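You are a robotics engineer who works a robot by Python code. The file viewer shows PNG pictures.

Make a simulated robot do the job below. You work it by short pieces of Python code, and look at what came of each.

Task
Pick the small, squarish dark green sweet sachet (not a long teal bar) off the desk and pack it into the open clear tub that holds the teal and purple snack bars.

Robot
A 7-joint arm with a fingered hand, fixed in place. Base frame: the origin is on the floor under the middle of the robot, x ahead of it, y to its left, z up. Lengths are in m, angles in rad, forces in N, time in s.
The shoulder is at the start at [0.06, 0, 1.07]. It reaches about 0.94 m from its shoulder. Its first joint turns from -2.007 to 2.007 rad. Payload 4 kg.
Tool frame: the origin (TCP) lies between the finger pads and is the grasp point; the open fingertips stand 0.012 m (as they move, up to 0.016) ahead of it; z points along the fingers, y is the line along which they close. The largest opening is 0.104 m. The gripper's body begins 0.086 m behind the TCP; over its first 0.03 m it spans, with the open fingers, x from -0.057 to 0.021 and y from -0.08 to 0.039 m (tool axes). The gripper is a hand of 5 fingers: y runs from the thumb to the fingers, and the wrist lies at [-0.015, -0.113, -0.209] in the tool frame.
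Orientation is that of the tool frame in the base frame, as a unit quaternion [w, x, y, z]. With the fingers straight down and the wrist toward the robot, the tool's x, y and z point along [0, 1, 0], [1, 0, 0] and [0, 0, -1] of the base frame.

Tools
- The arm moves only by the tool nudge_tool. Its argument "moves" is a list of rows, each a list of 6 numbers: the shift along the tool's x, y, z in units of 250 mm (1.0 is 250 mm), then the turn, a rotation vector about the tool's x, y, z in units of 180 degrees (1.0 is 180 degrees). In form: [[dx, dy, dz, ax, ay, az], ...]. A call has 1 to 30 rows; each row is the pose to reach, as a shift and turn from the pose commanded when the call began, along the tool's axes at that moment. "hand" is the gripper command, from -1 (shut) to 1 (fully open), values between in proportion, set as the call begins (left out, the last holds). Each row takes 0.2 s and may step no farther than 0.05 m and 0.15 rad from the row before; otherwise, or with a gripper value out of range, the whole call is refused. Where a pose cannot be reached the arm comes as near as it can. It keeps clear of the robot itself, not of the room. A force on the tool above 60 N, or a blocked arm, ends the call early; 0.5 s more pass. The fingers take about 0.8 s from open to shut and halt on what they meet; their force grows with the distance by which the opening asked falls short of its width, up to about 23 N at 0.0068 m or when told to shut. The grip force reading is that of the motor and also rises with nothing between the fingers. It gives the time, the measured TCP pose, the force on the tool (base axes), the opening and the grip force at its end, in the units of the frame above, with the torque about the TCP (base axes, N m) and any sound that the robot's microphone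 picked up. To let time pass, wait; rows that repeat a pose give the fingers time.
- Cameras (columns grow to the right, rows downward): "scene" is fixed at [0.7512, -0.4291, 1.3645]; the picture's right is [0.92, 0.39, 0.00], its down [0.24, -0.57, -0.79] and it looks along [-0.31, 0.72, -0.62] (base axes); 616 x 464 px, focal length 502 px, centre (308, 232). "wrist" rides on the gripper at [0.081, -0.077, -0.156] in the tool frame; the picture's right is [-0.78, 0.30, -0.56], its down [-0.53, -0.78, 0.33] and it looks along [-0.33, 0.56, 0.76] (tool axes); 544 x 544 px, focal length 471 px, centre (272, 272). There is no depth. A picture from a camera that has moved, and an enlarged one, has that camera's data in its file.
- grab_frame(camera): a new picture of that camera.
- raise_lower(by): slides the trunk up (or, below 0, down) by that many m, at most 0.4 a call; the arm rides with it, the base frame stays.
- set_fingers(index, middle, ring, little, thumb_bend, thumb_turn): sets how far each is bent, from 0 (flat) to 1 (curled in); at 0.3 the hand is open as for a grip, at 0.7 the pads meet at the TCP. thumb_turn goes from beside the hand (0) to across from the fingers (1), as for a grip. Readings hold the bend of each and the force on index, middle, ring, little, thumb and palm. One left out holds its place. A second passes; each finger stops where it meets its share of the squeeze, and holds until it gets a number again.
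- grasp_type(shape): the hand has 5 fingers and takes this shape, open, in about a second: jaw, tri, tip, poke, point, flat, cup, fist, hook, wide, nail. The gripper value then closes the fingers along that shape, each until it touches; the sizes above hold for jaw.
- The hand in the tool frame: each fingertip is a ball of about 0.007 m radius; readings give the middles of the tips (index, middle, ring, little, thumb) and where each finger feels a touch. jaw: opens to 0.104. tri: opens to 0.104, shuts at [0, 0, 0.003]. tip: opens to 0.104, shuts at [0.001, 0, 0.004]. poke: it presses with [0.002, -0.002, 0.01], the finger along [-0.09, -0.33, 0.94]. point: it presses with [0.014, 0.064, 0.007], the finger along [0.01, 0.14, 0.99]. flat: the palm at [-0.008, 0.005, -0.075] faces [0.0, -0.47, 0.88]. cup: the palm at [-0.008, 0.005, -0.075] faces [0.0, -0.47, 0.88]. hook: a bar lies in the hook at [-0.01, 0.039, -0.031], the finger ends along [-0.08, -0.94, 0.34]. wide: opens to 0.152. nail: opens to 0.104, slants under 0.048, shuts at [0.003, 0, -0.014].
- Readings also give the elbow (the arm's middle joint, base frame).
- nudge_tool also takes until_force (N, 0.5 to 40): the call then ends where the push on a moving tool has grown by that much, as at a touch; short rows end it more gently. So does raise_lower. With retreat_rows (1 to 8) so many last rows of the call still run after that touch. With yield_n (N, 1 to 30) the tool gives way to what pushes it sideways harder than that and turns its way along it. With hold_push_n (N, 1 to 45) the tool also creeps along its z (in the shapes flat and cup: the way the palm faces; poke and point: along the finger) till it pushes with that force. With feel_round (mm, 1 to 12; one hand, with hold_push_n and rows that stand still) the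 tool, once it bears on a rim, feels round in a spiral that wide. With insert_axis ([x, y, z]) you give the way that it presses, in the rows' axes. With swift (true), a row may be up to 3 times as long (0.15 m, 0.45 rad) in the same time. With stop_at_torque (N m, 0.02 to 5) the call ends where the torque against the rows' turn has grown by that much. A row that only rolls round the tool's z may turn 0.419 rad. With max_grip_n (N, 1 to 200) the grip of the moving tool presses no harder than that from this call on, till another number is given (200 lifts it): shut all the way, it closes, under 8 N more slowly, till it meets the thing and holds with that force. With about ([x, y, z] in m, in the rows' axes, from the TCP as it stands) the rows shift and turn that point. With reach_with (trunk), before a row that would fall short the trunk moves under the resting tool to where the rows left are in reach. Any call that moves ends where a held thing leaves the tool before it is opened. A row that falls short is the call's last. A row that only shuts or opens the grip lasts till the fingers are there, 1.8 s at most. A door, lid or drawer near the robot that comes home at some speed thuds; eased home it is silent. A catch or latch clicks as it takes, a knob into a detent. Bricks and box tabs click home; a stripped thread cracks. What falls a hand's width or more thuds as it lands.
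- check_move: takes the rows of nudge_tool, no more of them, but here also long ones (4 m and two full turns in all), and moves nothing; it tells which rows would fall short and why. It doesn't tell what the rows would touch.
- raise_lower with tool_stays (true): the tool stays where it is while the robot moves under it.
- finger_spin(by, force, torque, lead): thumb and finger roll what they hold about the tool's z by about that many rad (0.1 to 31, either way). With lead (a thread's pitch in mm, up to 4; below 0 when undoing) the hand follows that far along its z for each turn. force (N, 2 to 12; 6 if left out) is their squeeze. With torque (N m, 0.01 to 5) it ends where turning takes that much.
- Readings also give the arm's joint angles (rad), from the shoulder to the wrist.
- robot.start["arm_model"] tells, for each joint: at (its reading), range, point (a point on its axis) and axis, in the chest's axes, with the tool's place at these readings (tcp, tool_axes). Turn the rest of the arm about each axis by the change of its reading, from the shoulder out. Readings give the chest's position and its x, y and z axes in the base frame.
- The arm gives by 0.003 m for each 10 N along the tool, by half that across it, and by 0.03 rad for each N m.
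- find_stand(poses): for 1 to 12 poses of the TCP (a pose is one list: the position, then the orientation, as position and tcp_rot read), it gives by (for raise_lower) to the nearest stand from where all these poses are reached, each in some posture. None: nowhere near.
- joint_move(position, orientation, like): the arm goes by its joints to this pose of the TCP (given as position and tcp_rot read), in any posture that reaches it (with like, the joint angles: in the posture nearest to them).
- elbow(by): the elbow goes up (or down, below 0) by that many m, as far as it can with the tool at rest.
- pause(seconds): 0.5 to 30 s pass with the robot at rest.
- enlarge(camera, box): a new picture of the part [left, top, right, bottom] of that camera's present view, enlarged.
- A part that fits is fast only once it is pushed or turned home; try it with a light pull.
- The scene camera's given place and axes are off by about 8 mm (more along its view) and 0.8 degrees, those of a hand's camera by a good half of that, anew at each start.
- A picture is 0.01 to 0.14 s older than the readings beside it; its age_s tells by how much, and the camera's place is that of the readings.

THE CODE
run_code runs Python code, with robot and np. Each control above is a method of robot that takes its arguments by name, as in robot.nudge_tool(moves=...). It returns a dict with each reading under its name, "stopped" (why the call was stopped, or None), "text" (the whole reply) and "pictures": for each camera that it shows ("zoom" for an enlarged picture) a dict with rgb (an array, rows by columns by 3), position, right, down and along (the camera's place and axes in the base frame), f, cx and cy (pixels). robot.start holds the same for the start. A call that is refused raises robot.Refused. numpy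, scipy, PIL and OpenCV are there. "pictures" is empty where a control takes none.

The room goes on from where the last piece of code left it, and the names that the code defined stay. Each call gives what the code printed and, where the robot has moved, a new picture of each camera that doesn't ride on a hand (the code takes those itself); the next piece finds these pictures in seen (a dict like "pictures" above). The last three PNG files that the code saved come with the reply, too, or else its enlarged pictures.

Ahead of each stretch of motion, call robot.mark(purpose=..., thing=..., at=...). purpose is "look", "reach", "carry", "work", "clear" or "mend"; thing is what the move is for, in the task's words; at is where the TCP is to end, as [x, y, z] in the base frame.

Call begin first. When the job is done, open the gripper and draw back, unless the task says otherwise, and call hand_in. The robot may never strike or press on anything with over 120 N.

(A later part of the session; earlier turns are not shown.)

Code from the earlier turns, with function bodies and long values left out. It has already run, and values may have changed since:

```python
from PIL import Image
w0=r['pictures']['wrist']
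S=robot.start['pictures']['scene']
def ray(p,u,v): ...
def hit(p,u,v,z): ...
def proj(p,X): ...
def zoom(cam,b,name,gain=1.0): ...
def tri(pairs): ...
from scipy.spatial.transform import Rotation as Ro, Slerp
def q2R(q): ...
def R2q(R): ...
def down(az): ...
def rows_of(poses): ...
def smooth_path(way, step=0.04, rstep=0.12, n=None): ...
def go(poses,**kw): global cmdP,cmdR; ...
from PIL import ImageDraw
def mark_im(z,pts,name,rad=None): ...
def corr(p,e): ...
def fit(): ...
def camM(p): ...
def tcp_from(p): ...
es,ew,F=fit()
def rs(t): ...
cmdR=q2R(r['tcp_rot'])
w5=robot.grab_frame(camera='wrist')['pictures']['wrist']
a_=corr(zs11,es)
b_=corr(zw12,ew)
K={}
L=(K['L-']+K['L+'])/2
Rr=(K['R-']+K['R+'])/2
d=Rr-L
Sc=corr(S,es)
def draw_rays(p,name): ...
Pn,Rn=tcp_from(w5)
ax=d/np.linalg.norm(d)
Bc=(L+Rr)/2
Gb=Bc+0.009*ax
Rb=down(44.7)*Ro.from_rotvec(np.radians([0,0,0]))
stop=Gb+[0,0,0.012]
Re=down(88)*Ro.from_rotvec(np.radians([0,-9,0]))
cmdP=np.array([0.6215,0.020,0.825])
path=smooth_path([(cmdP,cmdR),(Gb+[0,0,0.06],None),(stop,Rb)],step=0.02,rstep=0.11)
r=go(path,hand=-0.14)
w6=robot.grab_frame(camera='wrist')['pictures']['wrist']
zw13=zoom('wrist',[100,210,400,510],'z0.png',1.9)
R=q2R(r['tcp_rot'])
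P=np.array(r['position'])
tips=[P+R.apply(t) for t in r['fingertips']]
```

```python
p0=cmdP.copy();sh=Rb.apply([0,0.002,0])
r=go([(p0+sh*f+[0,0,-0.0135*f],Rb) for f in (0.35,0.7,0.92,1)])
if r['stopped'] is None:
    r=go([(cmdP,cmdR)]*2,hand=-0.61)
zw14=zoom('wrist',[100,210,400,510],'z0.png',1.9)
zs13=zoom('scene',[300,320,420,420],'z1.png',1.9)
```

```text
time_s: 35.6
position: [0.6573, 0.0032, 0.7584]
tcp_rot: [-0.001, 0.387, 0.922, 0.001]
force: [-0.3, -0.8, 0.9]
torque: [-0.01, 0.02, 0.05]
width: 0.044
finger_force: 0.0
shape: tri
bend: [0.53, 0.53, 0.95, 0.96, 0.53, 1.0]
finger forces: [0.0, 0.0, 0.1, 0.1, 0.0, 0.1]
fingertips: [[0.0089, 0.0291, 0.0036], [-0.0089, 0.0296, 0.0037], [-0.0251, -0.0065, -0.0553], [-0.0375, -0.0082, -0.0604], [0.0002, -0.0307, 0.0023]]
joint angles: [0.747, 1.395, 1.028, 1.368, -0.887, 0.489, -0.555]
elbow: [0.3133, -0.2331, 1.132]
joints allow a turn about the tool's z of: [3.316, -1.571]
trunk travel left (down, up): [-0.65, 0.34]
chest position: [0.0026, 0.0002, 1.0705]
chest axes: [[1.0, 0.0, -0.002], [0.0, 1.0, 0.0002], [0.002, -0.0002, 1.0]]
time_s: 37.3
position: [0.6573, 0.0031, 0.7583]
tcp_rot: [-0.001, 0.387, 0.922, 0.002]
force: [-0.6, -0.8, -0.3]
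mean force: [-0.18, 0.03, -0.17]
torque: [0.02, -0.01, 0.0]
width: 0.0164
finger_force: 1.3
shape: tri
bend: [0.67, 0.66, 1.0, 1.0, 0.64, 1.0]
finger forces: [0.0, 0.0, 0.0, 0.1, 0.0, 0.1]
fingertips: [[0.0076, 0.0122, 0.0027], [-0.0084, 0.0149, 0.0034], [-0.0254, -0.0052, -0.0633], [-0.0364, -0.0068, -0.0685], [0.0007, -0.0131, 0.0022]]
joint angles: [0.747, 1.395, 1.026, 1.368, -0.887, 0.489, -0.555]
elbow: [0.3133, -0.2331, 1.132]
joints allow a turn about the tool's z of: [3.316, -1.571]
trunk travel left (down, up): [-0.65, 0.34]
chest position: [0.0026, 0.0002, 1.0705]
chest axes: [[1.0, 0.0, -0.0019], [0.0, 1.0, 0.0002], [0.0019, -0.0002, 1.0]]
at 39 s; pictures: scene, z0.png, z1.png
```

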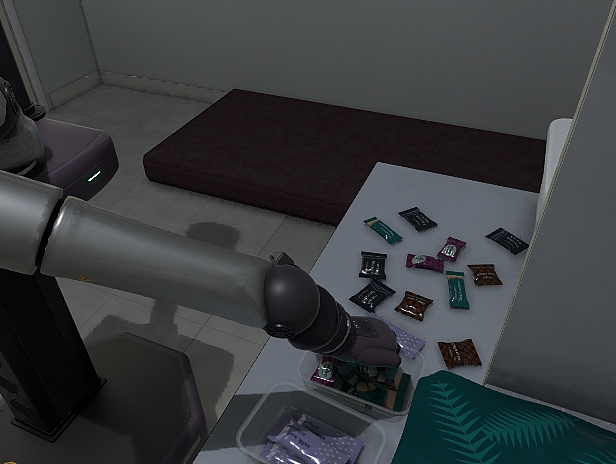

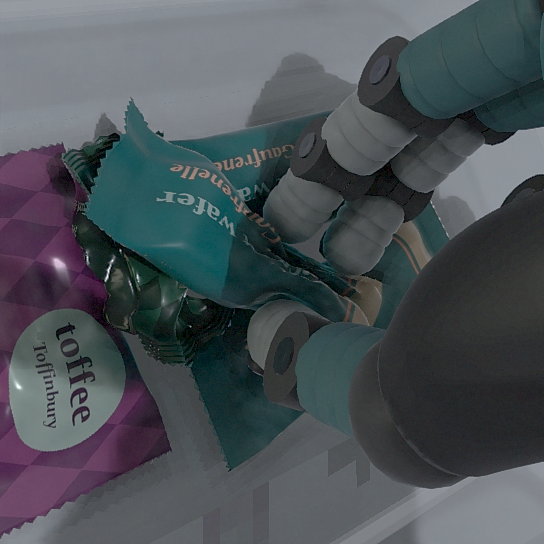

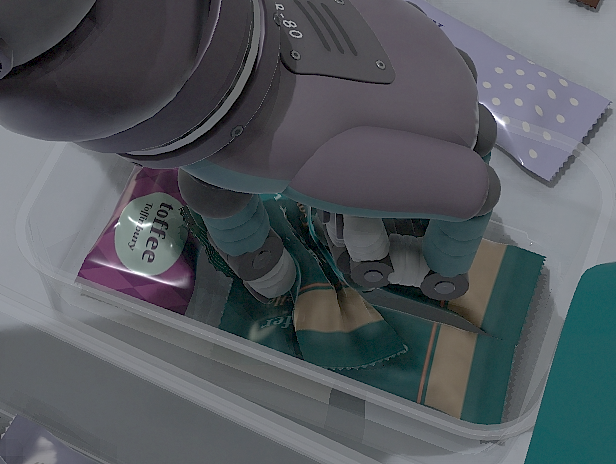

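```python
Ge=np.array([0.678,0.001,0.7590])
robot.mark(purpose='mend',thing='teal snack bar in the tub',at=[float(x) for x in Ge])
off=cmdP-np.array(r['position']);p0=cmdP.copy();pe=Ge+off
Re=down(89)*Ro.from_rotvec(np.radians([0,-9,0]))
sl=Slerp([0,1],Ro.concatenate([cmdR,Re]))
fs=[0,0.02,0.10,0.23,0.38,0.53,0.68,0.82,0.93,0.99,1,1]
hs=[0.004,0.009,0.012,0.013,0.013,0.013,0.013,0.012,0.010,0.007,0.003,0]
path=[(p0+(pe-p0)*f+[0,0,h],sl(f)) for f,h in zip(fs,hs)]
print(robot.check_move(moves=rows_of(path))['text'])
r=go(path)
w7=robot.grab_frame(camera='wrist')['pictures']['wrist']
zw15=zoom('wrist',[60,190,410,540],'z0.png',1.9)
zs14=zoom('scene',[300,320,420,420],'z1.png',1.9)
```

```text
every row is in reach
fingertips at the last pose, as now bent (base frame): [[0.67, 0.013, 0.755], [0.688, 0.014, 0.757], [0.694, -0.006, 0.82], [0.704, -0.008, 0.827], [0.678, -0.013, 0.757]]
time_s: 41.2
position: [0.6585, 0.0043, 0.7682]
tcp_rot: [0.001, 0.374, 0.928, -0.002]
force: [0.6, 0.3, -1.2]
torque: [-0.01, -0.03, 0.01]
width: 0.0205
finger_force: 0.1
shape: tri
bend: [0.62, 0.62, 0.95, 0.96, 0.62, 1.0]
finger forces: [0.1, 0.1, 0.1, 0.0, 0.0, 0.0]
fingertips: [[0.0093, 0.0171, 0.0041], [-0.0091, 0.0167, 0.003], [-0.0242, -0.0072, -0.0558], [-0.0358, -0.0075, -0.0621], [-0.0001, -0.0183, 0.0026]]
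joint angles: [0.749, 1.388, 1.047, 1.361, -0.873, 0.522, -0.592]
elbow: [0.3112, -0.2329, 1.1338]
joints allow a turn about the tool's z of: [3.316, -1.571]
trunk travel left (down, up): [-0.65, 0.34]
chest position: [0.0025, 0.0005, 1.0705]
chest axes: [[1.0, 0.0, -0.0018], [0.0, 1.0, -0.0001], [0.0018, 0.0001, 1.0]]
stopped in row 4: the held thing left the tool; the commanded pose is now the measured one
at 42 s; pictures: scene, z0.png, z1.png
```

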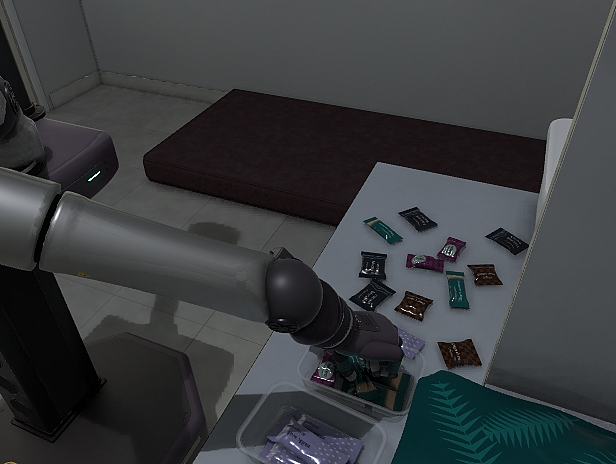

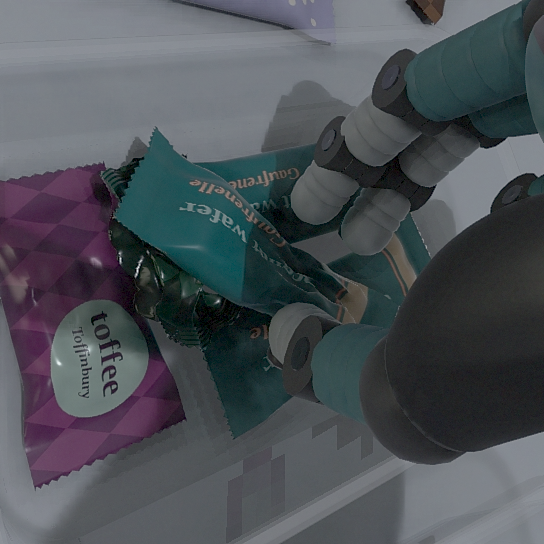

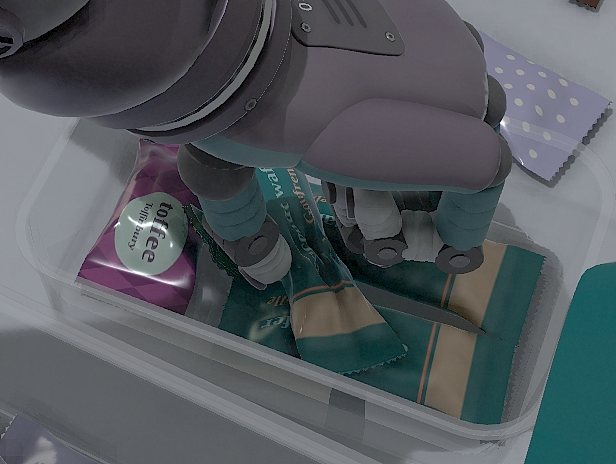

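```python
robot.mark(purpose='mend',thing='teal snack bar in the tub',at=[0.657,0.003,0.7575])
p0=cmdP.copy();pg=np.array([0.6570,0.0030,0.7572])
sl=Slerp([0,1],Ro.concatenate([cmdR,Rb]))
r=go([(p0+(pg-p0)*f,sl(min(1,2*f))) for f in (0.15,0.45,0.8,1)],hand=-0.47)
zw16=zoom('wrist',[100,210,400,510],'z2.png',1.9)
if r['stopped'] is None:
    r=go([(cmdP,cmdR)]*2,hand=-0.68)
zw17=zoom('wrist',[100,210,400,510],'z0.png',1.9)
zs15=zoom('scene',[300,320,420,420],'z1.png',1.9)
```

```text
time_s: 43.6
position: [0.6583, 0.0044, 0.7586]
tcp_rot: [-0.002, 0.386, 0.923, 0.001]
force: [0.3, 0.0, 0.0]
torque: [-0.04, 0.0, -0.01]
width: 0.0273
finger_force: 0.1
shape: tri
bend: [0.59, 0.59, 0.95, 0.96, 0.59, 1.0]
finger forces: [0.0, 0.0, 0.0, 0.1, 0.0, 0.0]
fingertips: [[0.0091, 0.0209, 0.0037], [-0.0095, 0.0216, 0.0043], [-0.0242, -0.0072, -0.0558], [-0.0358, -0.0075, -0.0621], [0.0, -0.022, 0.0029]]
joint angles: [0.747, 1.395, 1.025, 1.367, -0.876, 0.49, -0.567]
elbow: [0.3126, -0.2324, 1.1324]
joints allow a turn about the tool's z of: [3.316, -1.571]
trunk travel left (down, up): [-0.65, 0.34]
chest position: [0.0026, 0.0002, 1.0705]
chest axes: [[1.0, 0.0, -0.002], [0.0, 1.0, 0.0001], [0.002, -0.0001, 1.0]]
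time_s: 45.0
position: [0.6583, 0.0044, 0.7586]
tcp_rot: [-0.001, 0.386, 0.923, 0.0]
force: [0.7, -0.1, 0.2]
mean force: [-0.12, 0.05, -0.14]
torque: [0.0, 0.01, 0.02]
width: 0.0124
finger_force: 1.1
shape: tri
bend: [0.65, 0.66, 1.0, 1.0, 0.65, 1.0]
finger forces: [0.0, 0.0, 0.0, 0.0, 0.0, 0.0]
fingertips: [[0.0086, 0.013, 0.004], [-0.0082, 0.0123, 0.003], [-0.0244, -0.005, -0.0622], [-0.036, -0.007, -0.0682], [-0.0004, -0.0118, 0.0012]]
joint angles: [0.747, 1.395, 1.025, 1.367, -0.876, 0.49, -0.567]
elbow: [0.3126, -0.2324, 1.1324]
joints allow a turn about the tool's z of: [3.316, -1.571]
trunk travel left (down, up): [-0.65, 0.34]
chest position: [0.0026, 0.0002, 1.0705]
chest axes: [[1.0, 0.0, -0.0019], [0.0, 1.0, 0.0002], [0.0019, -0.0002, 1.0]]
at 47 s; pictures: scene, z2.png, z0.png, z1.png
```

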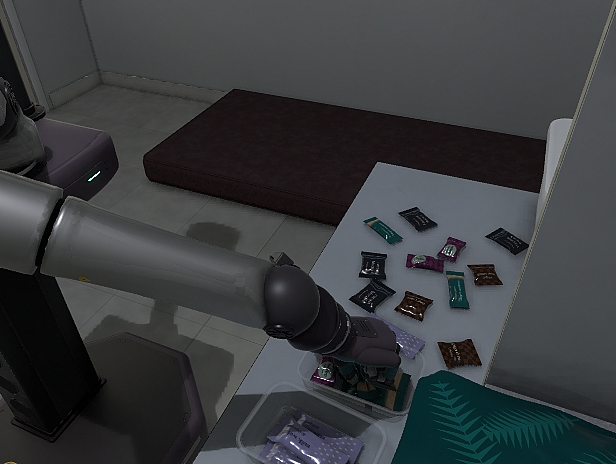

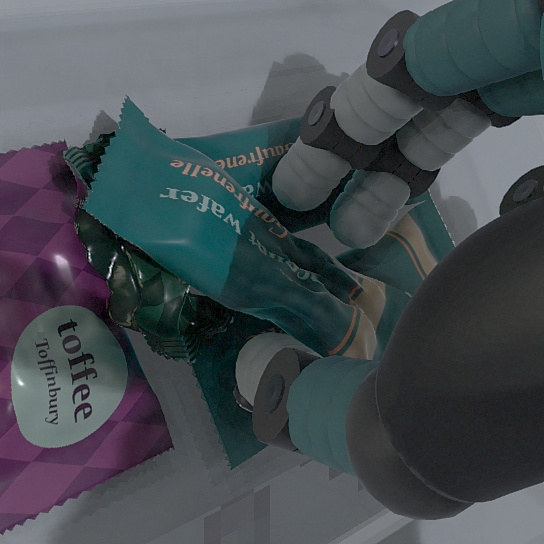

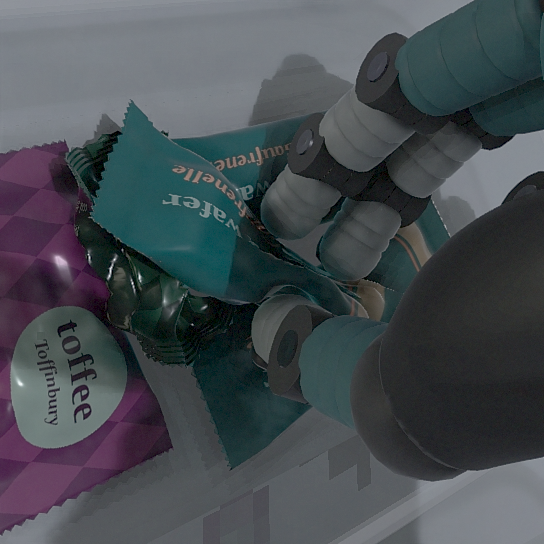

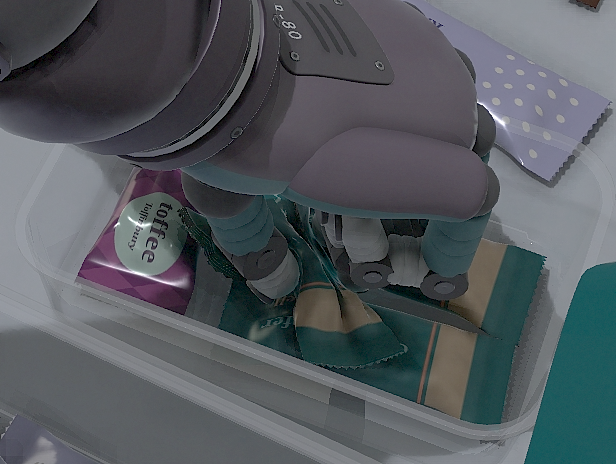

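```python
Ge=np.array([0.677,0.003,0.7590])
robot.mark(purpose='mend',thing='teal snack bar in the tub',at=[float(x) for x in Ge])
off=cmdP-np.array(r['position']);p0=cmdP.copy();pe=Ge+off
Re=down(88)*Ro.from_rotvec(np.radians([0,-5,0]))
sl=Slerp([0,1],Ro.concatenate([cmdR,Re]))
fs=[0.04,0.12,0.22,0.33,0.44,0.55,0.66,0.77,0.87,0.95,1]
path=[(p0+(pe-p0)*min(1,f*1.15),sl(f)) for f in fs]
r=go(path)
w7=robot.grab_frame(camera='wrist')['pictures']['wrist']
zw15=zoom('wrist',[60,190,410,540],'z0.png',1.9)
zs14=zoom('scene',[300,320,420,420],'z1.png',1.9)
```

```text
time_s: 49.8
position: [0.6753, 0.0025, 0.757]
tcp_rot: [0.044, 0.017, 0.999, 0.004]
force: [-0.8, 0.0, -1.6]
torque: [0.01, 0.02, 0.0]
width: 0.0105
finger_force: 0.4
shape: tri
bend: [0.66, 0.66, 0.96, 0.97, 0.66, 1.0]
finger forces: [0.0, 0.1, 0.1, 0.0, 0.1, 0.1]
fingertips: [[0.0082, 0.012, 0.0041], [-0.0081, 0.0117, 0.0038], [-0.0245, -0.007, -0.0569], [-0.0352, -0.0075, -0.0629], [-0.0002, -0.0125, 0.0025]]
joint angles: [0.642, 1.614, 1.309, 0.941, -0.787, 1.115, -1.513]
elbow: [0.3406, -0.2091, 1.0479]
joints allow a turn about the tool's z of: [4.189, -0.873]
trunk travel left (down, up): [-0.65, 0.34]
chest position: [0.0026, -0.0002, 1.0651]
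chest axes: [[1.0, 0.0, -0.0022], [0.0, 1.0, 0.0001], [0.0022, -0.0001, 1.0]]
at 50 s; pictures: scene, z0.png, z1.png
```

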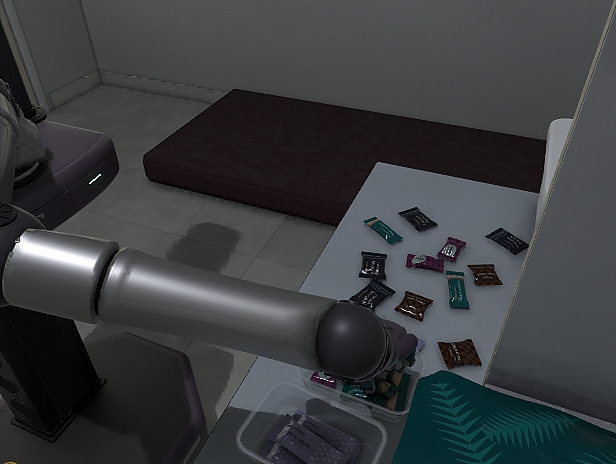

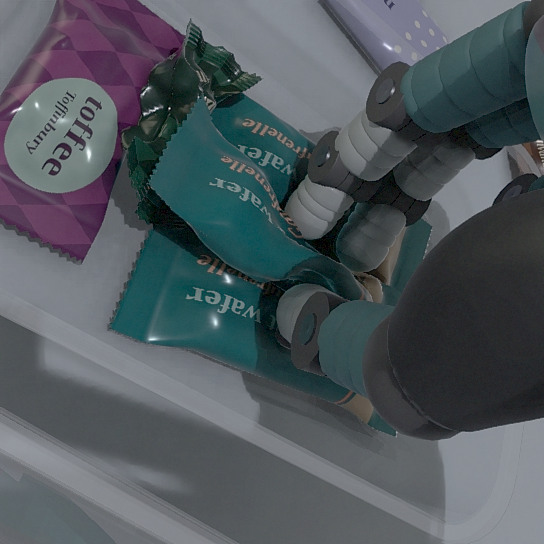

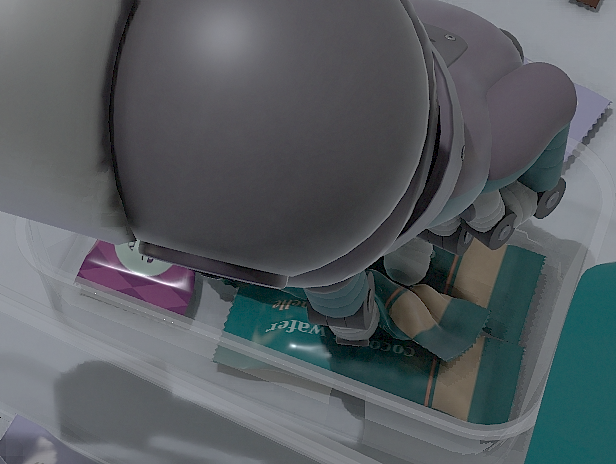

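```python
b2=corr(zw15,ew);a2=corr(zs14,es)
for zl in (0.752,0.758,0.764):
    L2=(hit(b2,203,100,zl)+hit(b2,148,183,zl))/2
    R2=(hit(a2,493,308,0.749)+hit(a2,447,362,0.749))/2;dd=R2-L2
    print(L2.round(4),R2.round(4),np.linalg.norm(dd),np.degrees(np.arctan2(dd[1],dd[0])),(L2+R2)/2)
```

```text
[0.6243 0.0091 0.752 ] [ 0.7042 -0.002   0.749 ] 0.0806986335097766 -7.95487689047555 [0.66423315 0.00355209 0.7505    ]
[0.6224 0.0058 0.758 ] [ 0.7042 -0.002   0.749 ] 0.08262058166961106 -5.486334797662726 [0.66329023 0.00189798 0.7535    ]
[0.6205 0.0025 0.764 ] [ 0.7042 -0.002   0.749 ] 0.08509437629153126 -3.1097672753419534 [6.62347306e-01 2.43875965e-04 7.56500000e-01]
at 50 s; pictures: none, as the robot has not moved
```

```python
robot.mark(purpose='clear',thing='teal snack bar in the tub',at=[0.672,0.003,0.80])
p0=cmdP.copy()
r=go([(p0+[0,0,0.004],Re)])
p0=cmdP.copy()
r=go([(p0+[-0.004*h/0.04,0,h],Re) for h in (0.001,0.004,0.011,0.022,0.033,0.04)],hand=-0.4)
zw18=zoom('wrist',[20,190,370,540],'z0.png',1.9)
zs16=zoom('scene',[300,320,420,420],'z1.png',1.9)
```

```text
time_s: 50.8
position: [0.6763, 0.0014, 0.7619]
tcp_rot: [0.045, 0.017, 0.999, 0.002]
force: [0.1, 0.0, 0.1]
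torque: [0.0, 0.0, 0.01]
width: 0.0105
finger_force: 0.5
shape: tri
bend: [0.66, 0.66, 0.96, 0.97, 0.66, 1.0]
finger forces: [0.0, 0.0, 0.1, 0.0, 0.0, 0.1]
fingertips: [[0.0082, 0.012, 0.0041], [-0.0081, 0.0117, 0.0038], [-0.0245, -0.007, -0.0569], [-0.0352, -0.0075, -0.0629], [-0.0002, -0.0125, 0.0025]]
joint angles: [0.644, 1.607, 1.309, 0.942, -0.784, 1.119, -1.508]
elbow: [0.3394, -0.2108, 1.0515]
joints allow a turn about the tool's z of: [4.189, -0.873]
trunk travel left (down, up): [-0.646, 0.344]
chest position: [0.0026, -0.0002, 1.0651]
chest axes: [[1.0, 0.0, -0.0021], [0.0, 1.0, 0.0001], [0.0021, -0.0001, 1.0]]
time_s: 52.8
position: [0.6735, -0.0001, 0.8019]
tcp_rot: [0.045, 0.017, 0.999, 0.002]
force: [0.2, 0.1, 0.3]
torque: [0.02, 0.0, 0.0]
width: 0.0296
finger_force: 0.0
shape: tri
bend: [0.58, 0.58, 0.95, 0.96, 0.59, 1.0]
finger forces: [0.0, 0.1, 0.1, 0.0, 0.1, 0.0]
fingertips: [[0.0089, 0.0225, 0.0043], [-0.008, 0.0223, 0.0038], [-0.0247, -0.0069, -0.0565], [-0.0356, -0.0073, -0.062], [0.0006, -0.0234, 0.0028]]
joint angles: [0.667, 1.536, 1.319, 0.988, -0.756, 1.147, -1.468]
elbow: [0.3342, -0.2148, 1.078]
joints allow a turn about the tool's z of: [4.363, -1.047]
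trunk travel left (down, up): [-0.646, 0.344]
chest position: [0.0025, -0.0003, 1.0651]
chest axes: [[1.0, 0.0, -0.0021], [0.0, 1.0, 0.0002], [0.0021, -0.0002, 1.0]]
at 53 s; pictures: scene, z0.png, z1.png
```

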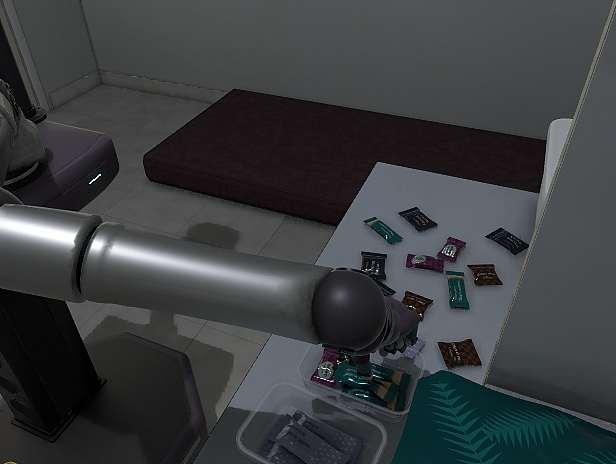

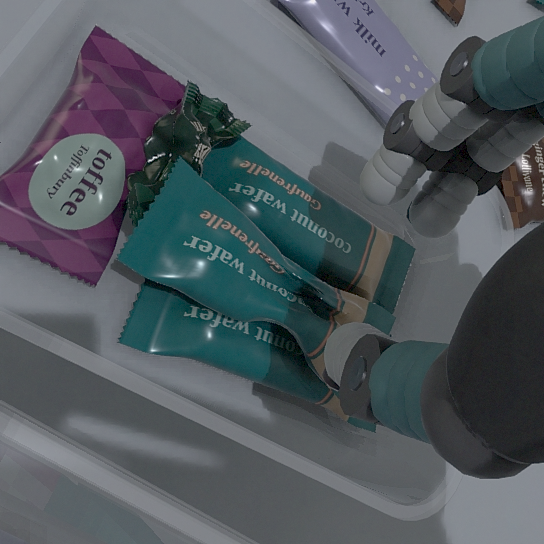

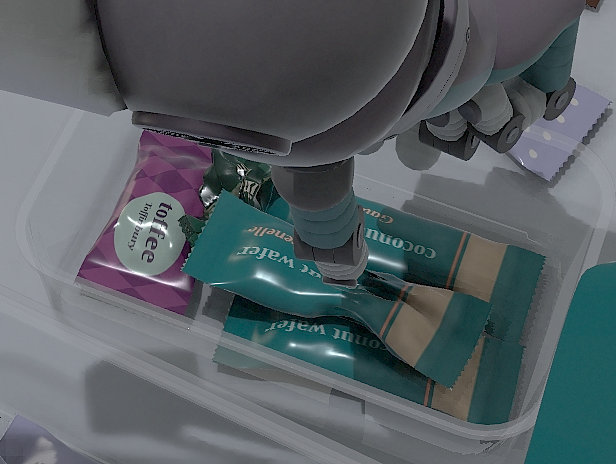

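```python
end=np.array([0.50,0.14,0.98])
robot.mark(purpose='clear',thing='dark green sweet sachet',at=[float(x) for x in end])
path=smooth_path([(cmdP,cmdR),(cmdP+[-0.02,0.02,0.13],None),(end,down(25))],step=0.04,rstep=0.12)
c=robot.check_move(moves=rows_of(path));print(c['text'])
if 'every row' in c['text']:
    r=go(path,hand=1)
zf=zoom('scene',[285,310,435,423],'z0.png',1.7)
Sf=robot.grab_frame(camera='scene')['pictures']['scene']
both=np.concatenate([S['rgb'][140:464,220:560],Sf['rgb'][140:464,220:560]],1)
Image.fromarray((255*(both/255.)**(1/1.6)).astype(np.uint8)).resize((1360,648),Image.LANCZOS).save('z1.png')
wf=robot.grab_frame(camera='wrist')['pictures']['wrist'];Image.fromarray((255*(wf['rgb']/255.)**(1/1.6)).astype(np.uint8)).save('z2.png')
```

```text
every row is in reach
fingertips at the last pose, as now bent (base frame): [[0.517, 0.157, 0.977], [0.525, 0.141, 0.977], [0.505, 0.113, 1.037], [0.508, 0.103, 1.043], [0.48, 0.129, 0.978]]
time_s: 56.3
position: [0.5011, 0.1397, 0.9815]
tcp_rot: [-0.002, 0.537, 0.844, 0.002]
force: [-0.5, 1.2, 0.3]
torque: [0.01, 0.04, -0.01]
width: 0.0958
finger_force: 0.0
shape: tri
bend: [0.31, 0.3, 0.95, 0.96, 0.34, 0.97]
finger forces: [0.1, 0.0, 0.0, 0.0, 0.0, 0.0]
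fingertips: [[0.0088, 0.0595, 0.0025], [-0.0082, 0.0597, 0.0041], [-0.0247, -0.0069, -0.0565], [-0.0356, -0.0073, -0.062], [-0.0004, -0.0594, 0.0018]]
joint angles: [0.674, 0.389, 1.052, 2.014, -0.675, 0.335, 0.374]
elbow: [0.1622, -0.0821, 1.3888]
joints allow a turn about the tool's z of: [3.491, -3.316]
trunk travel left (down, up): [-0.646, 0.344]
chest position: [0.0009, 0.0009, 1.065]
chest axes: [[1.0, 0.0, -0.0012], [0.0, 1.0, -0.0005], [0.0012, 0.0005, 1.0]]
at 59 s; pictures: scene, z0.png, z1.png, z2.png
```

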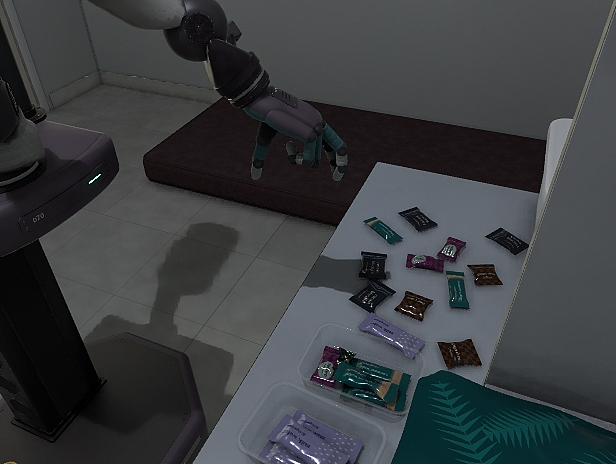

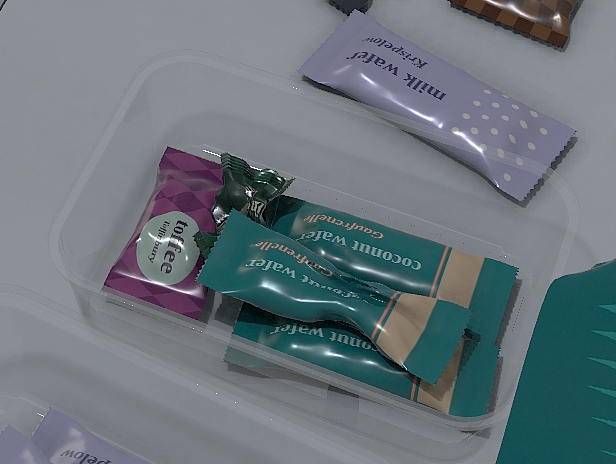

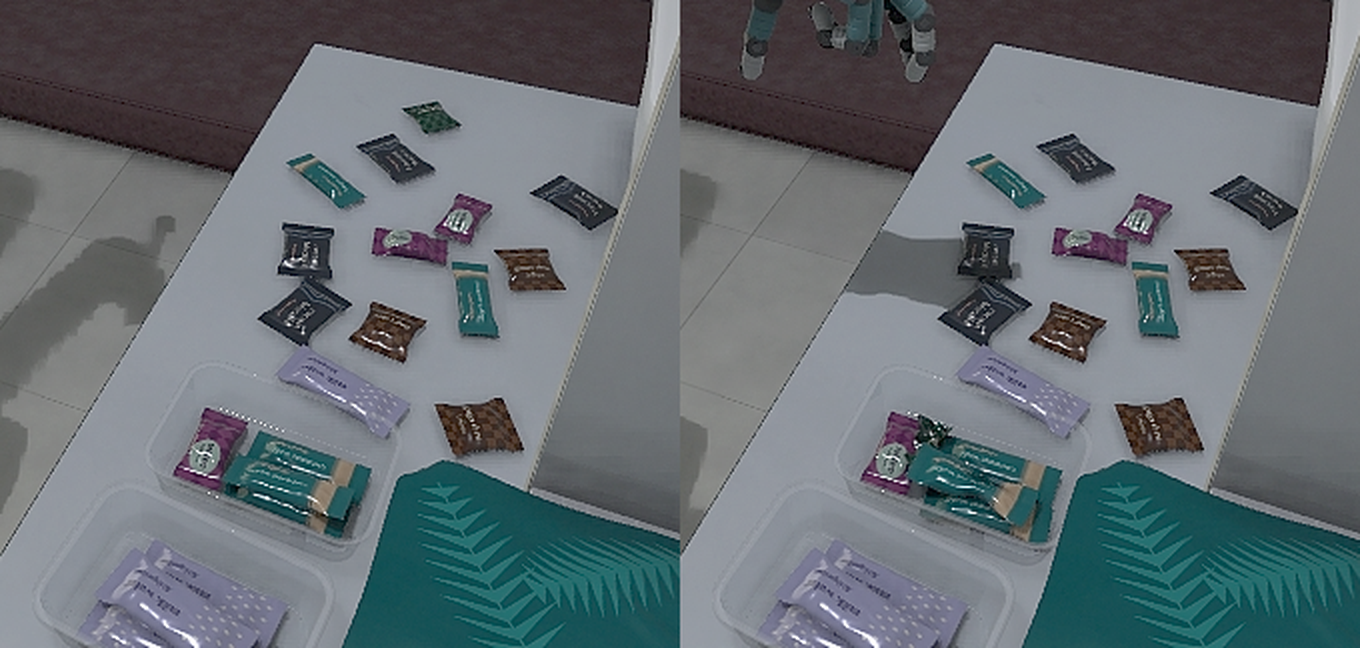

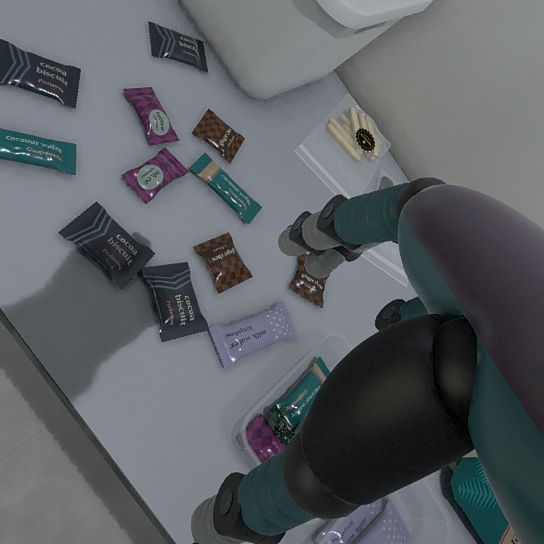

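Request:
hand_in()

```text
Handed in.
```

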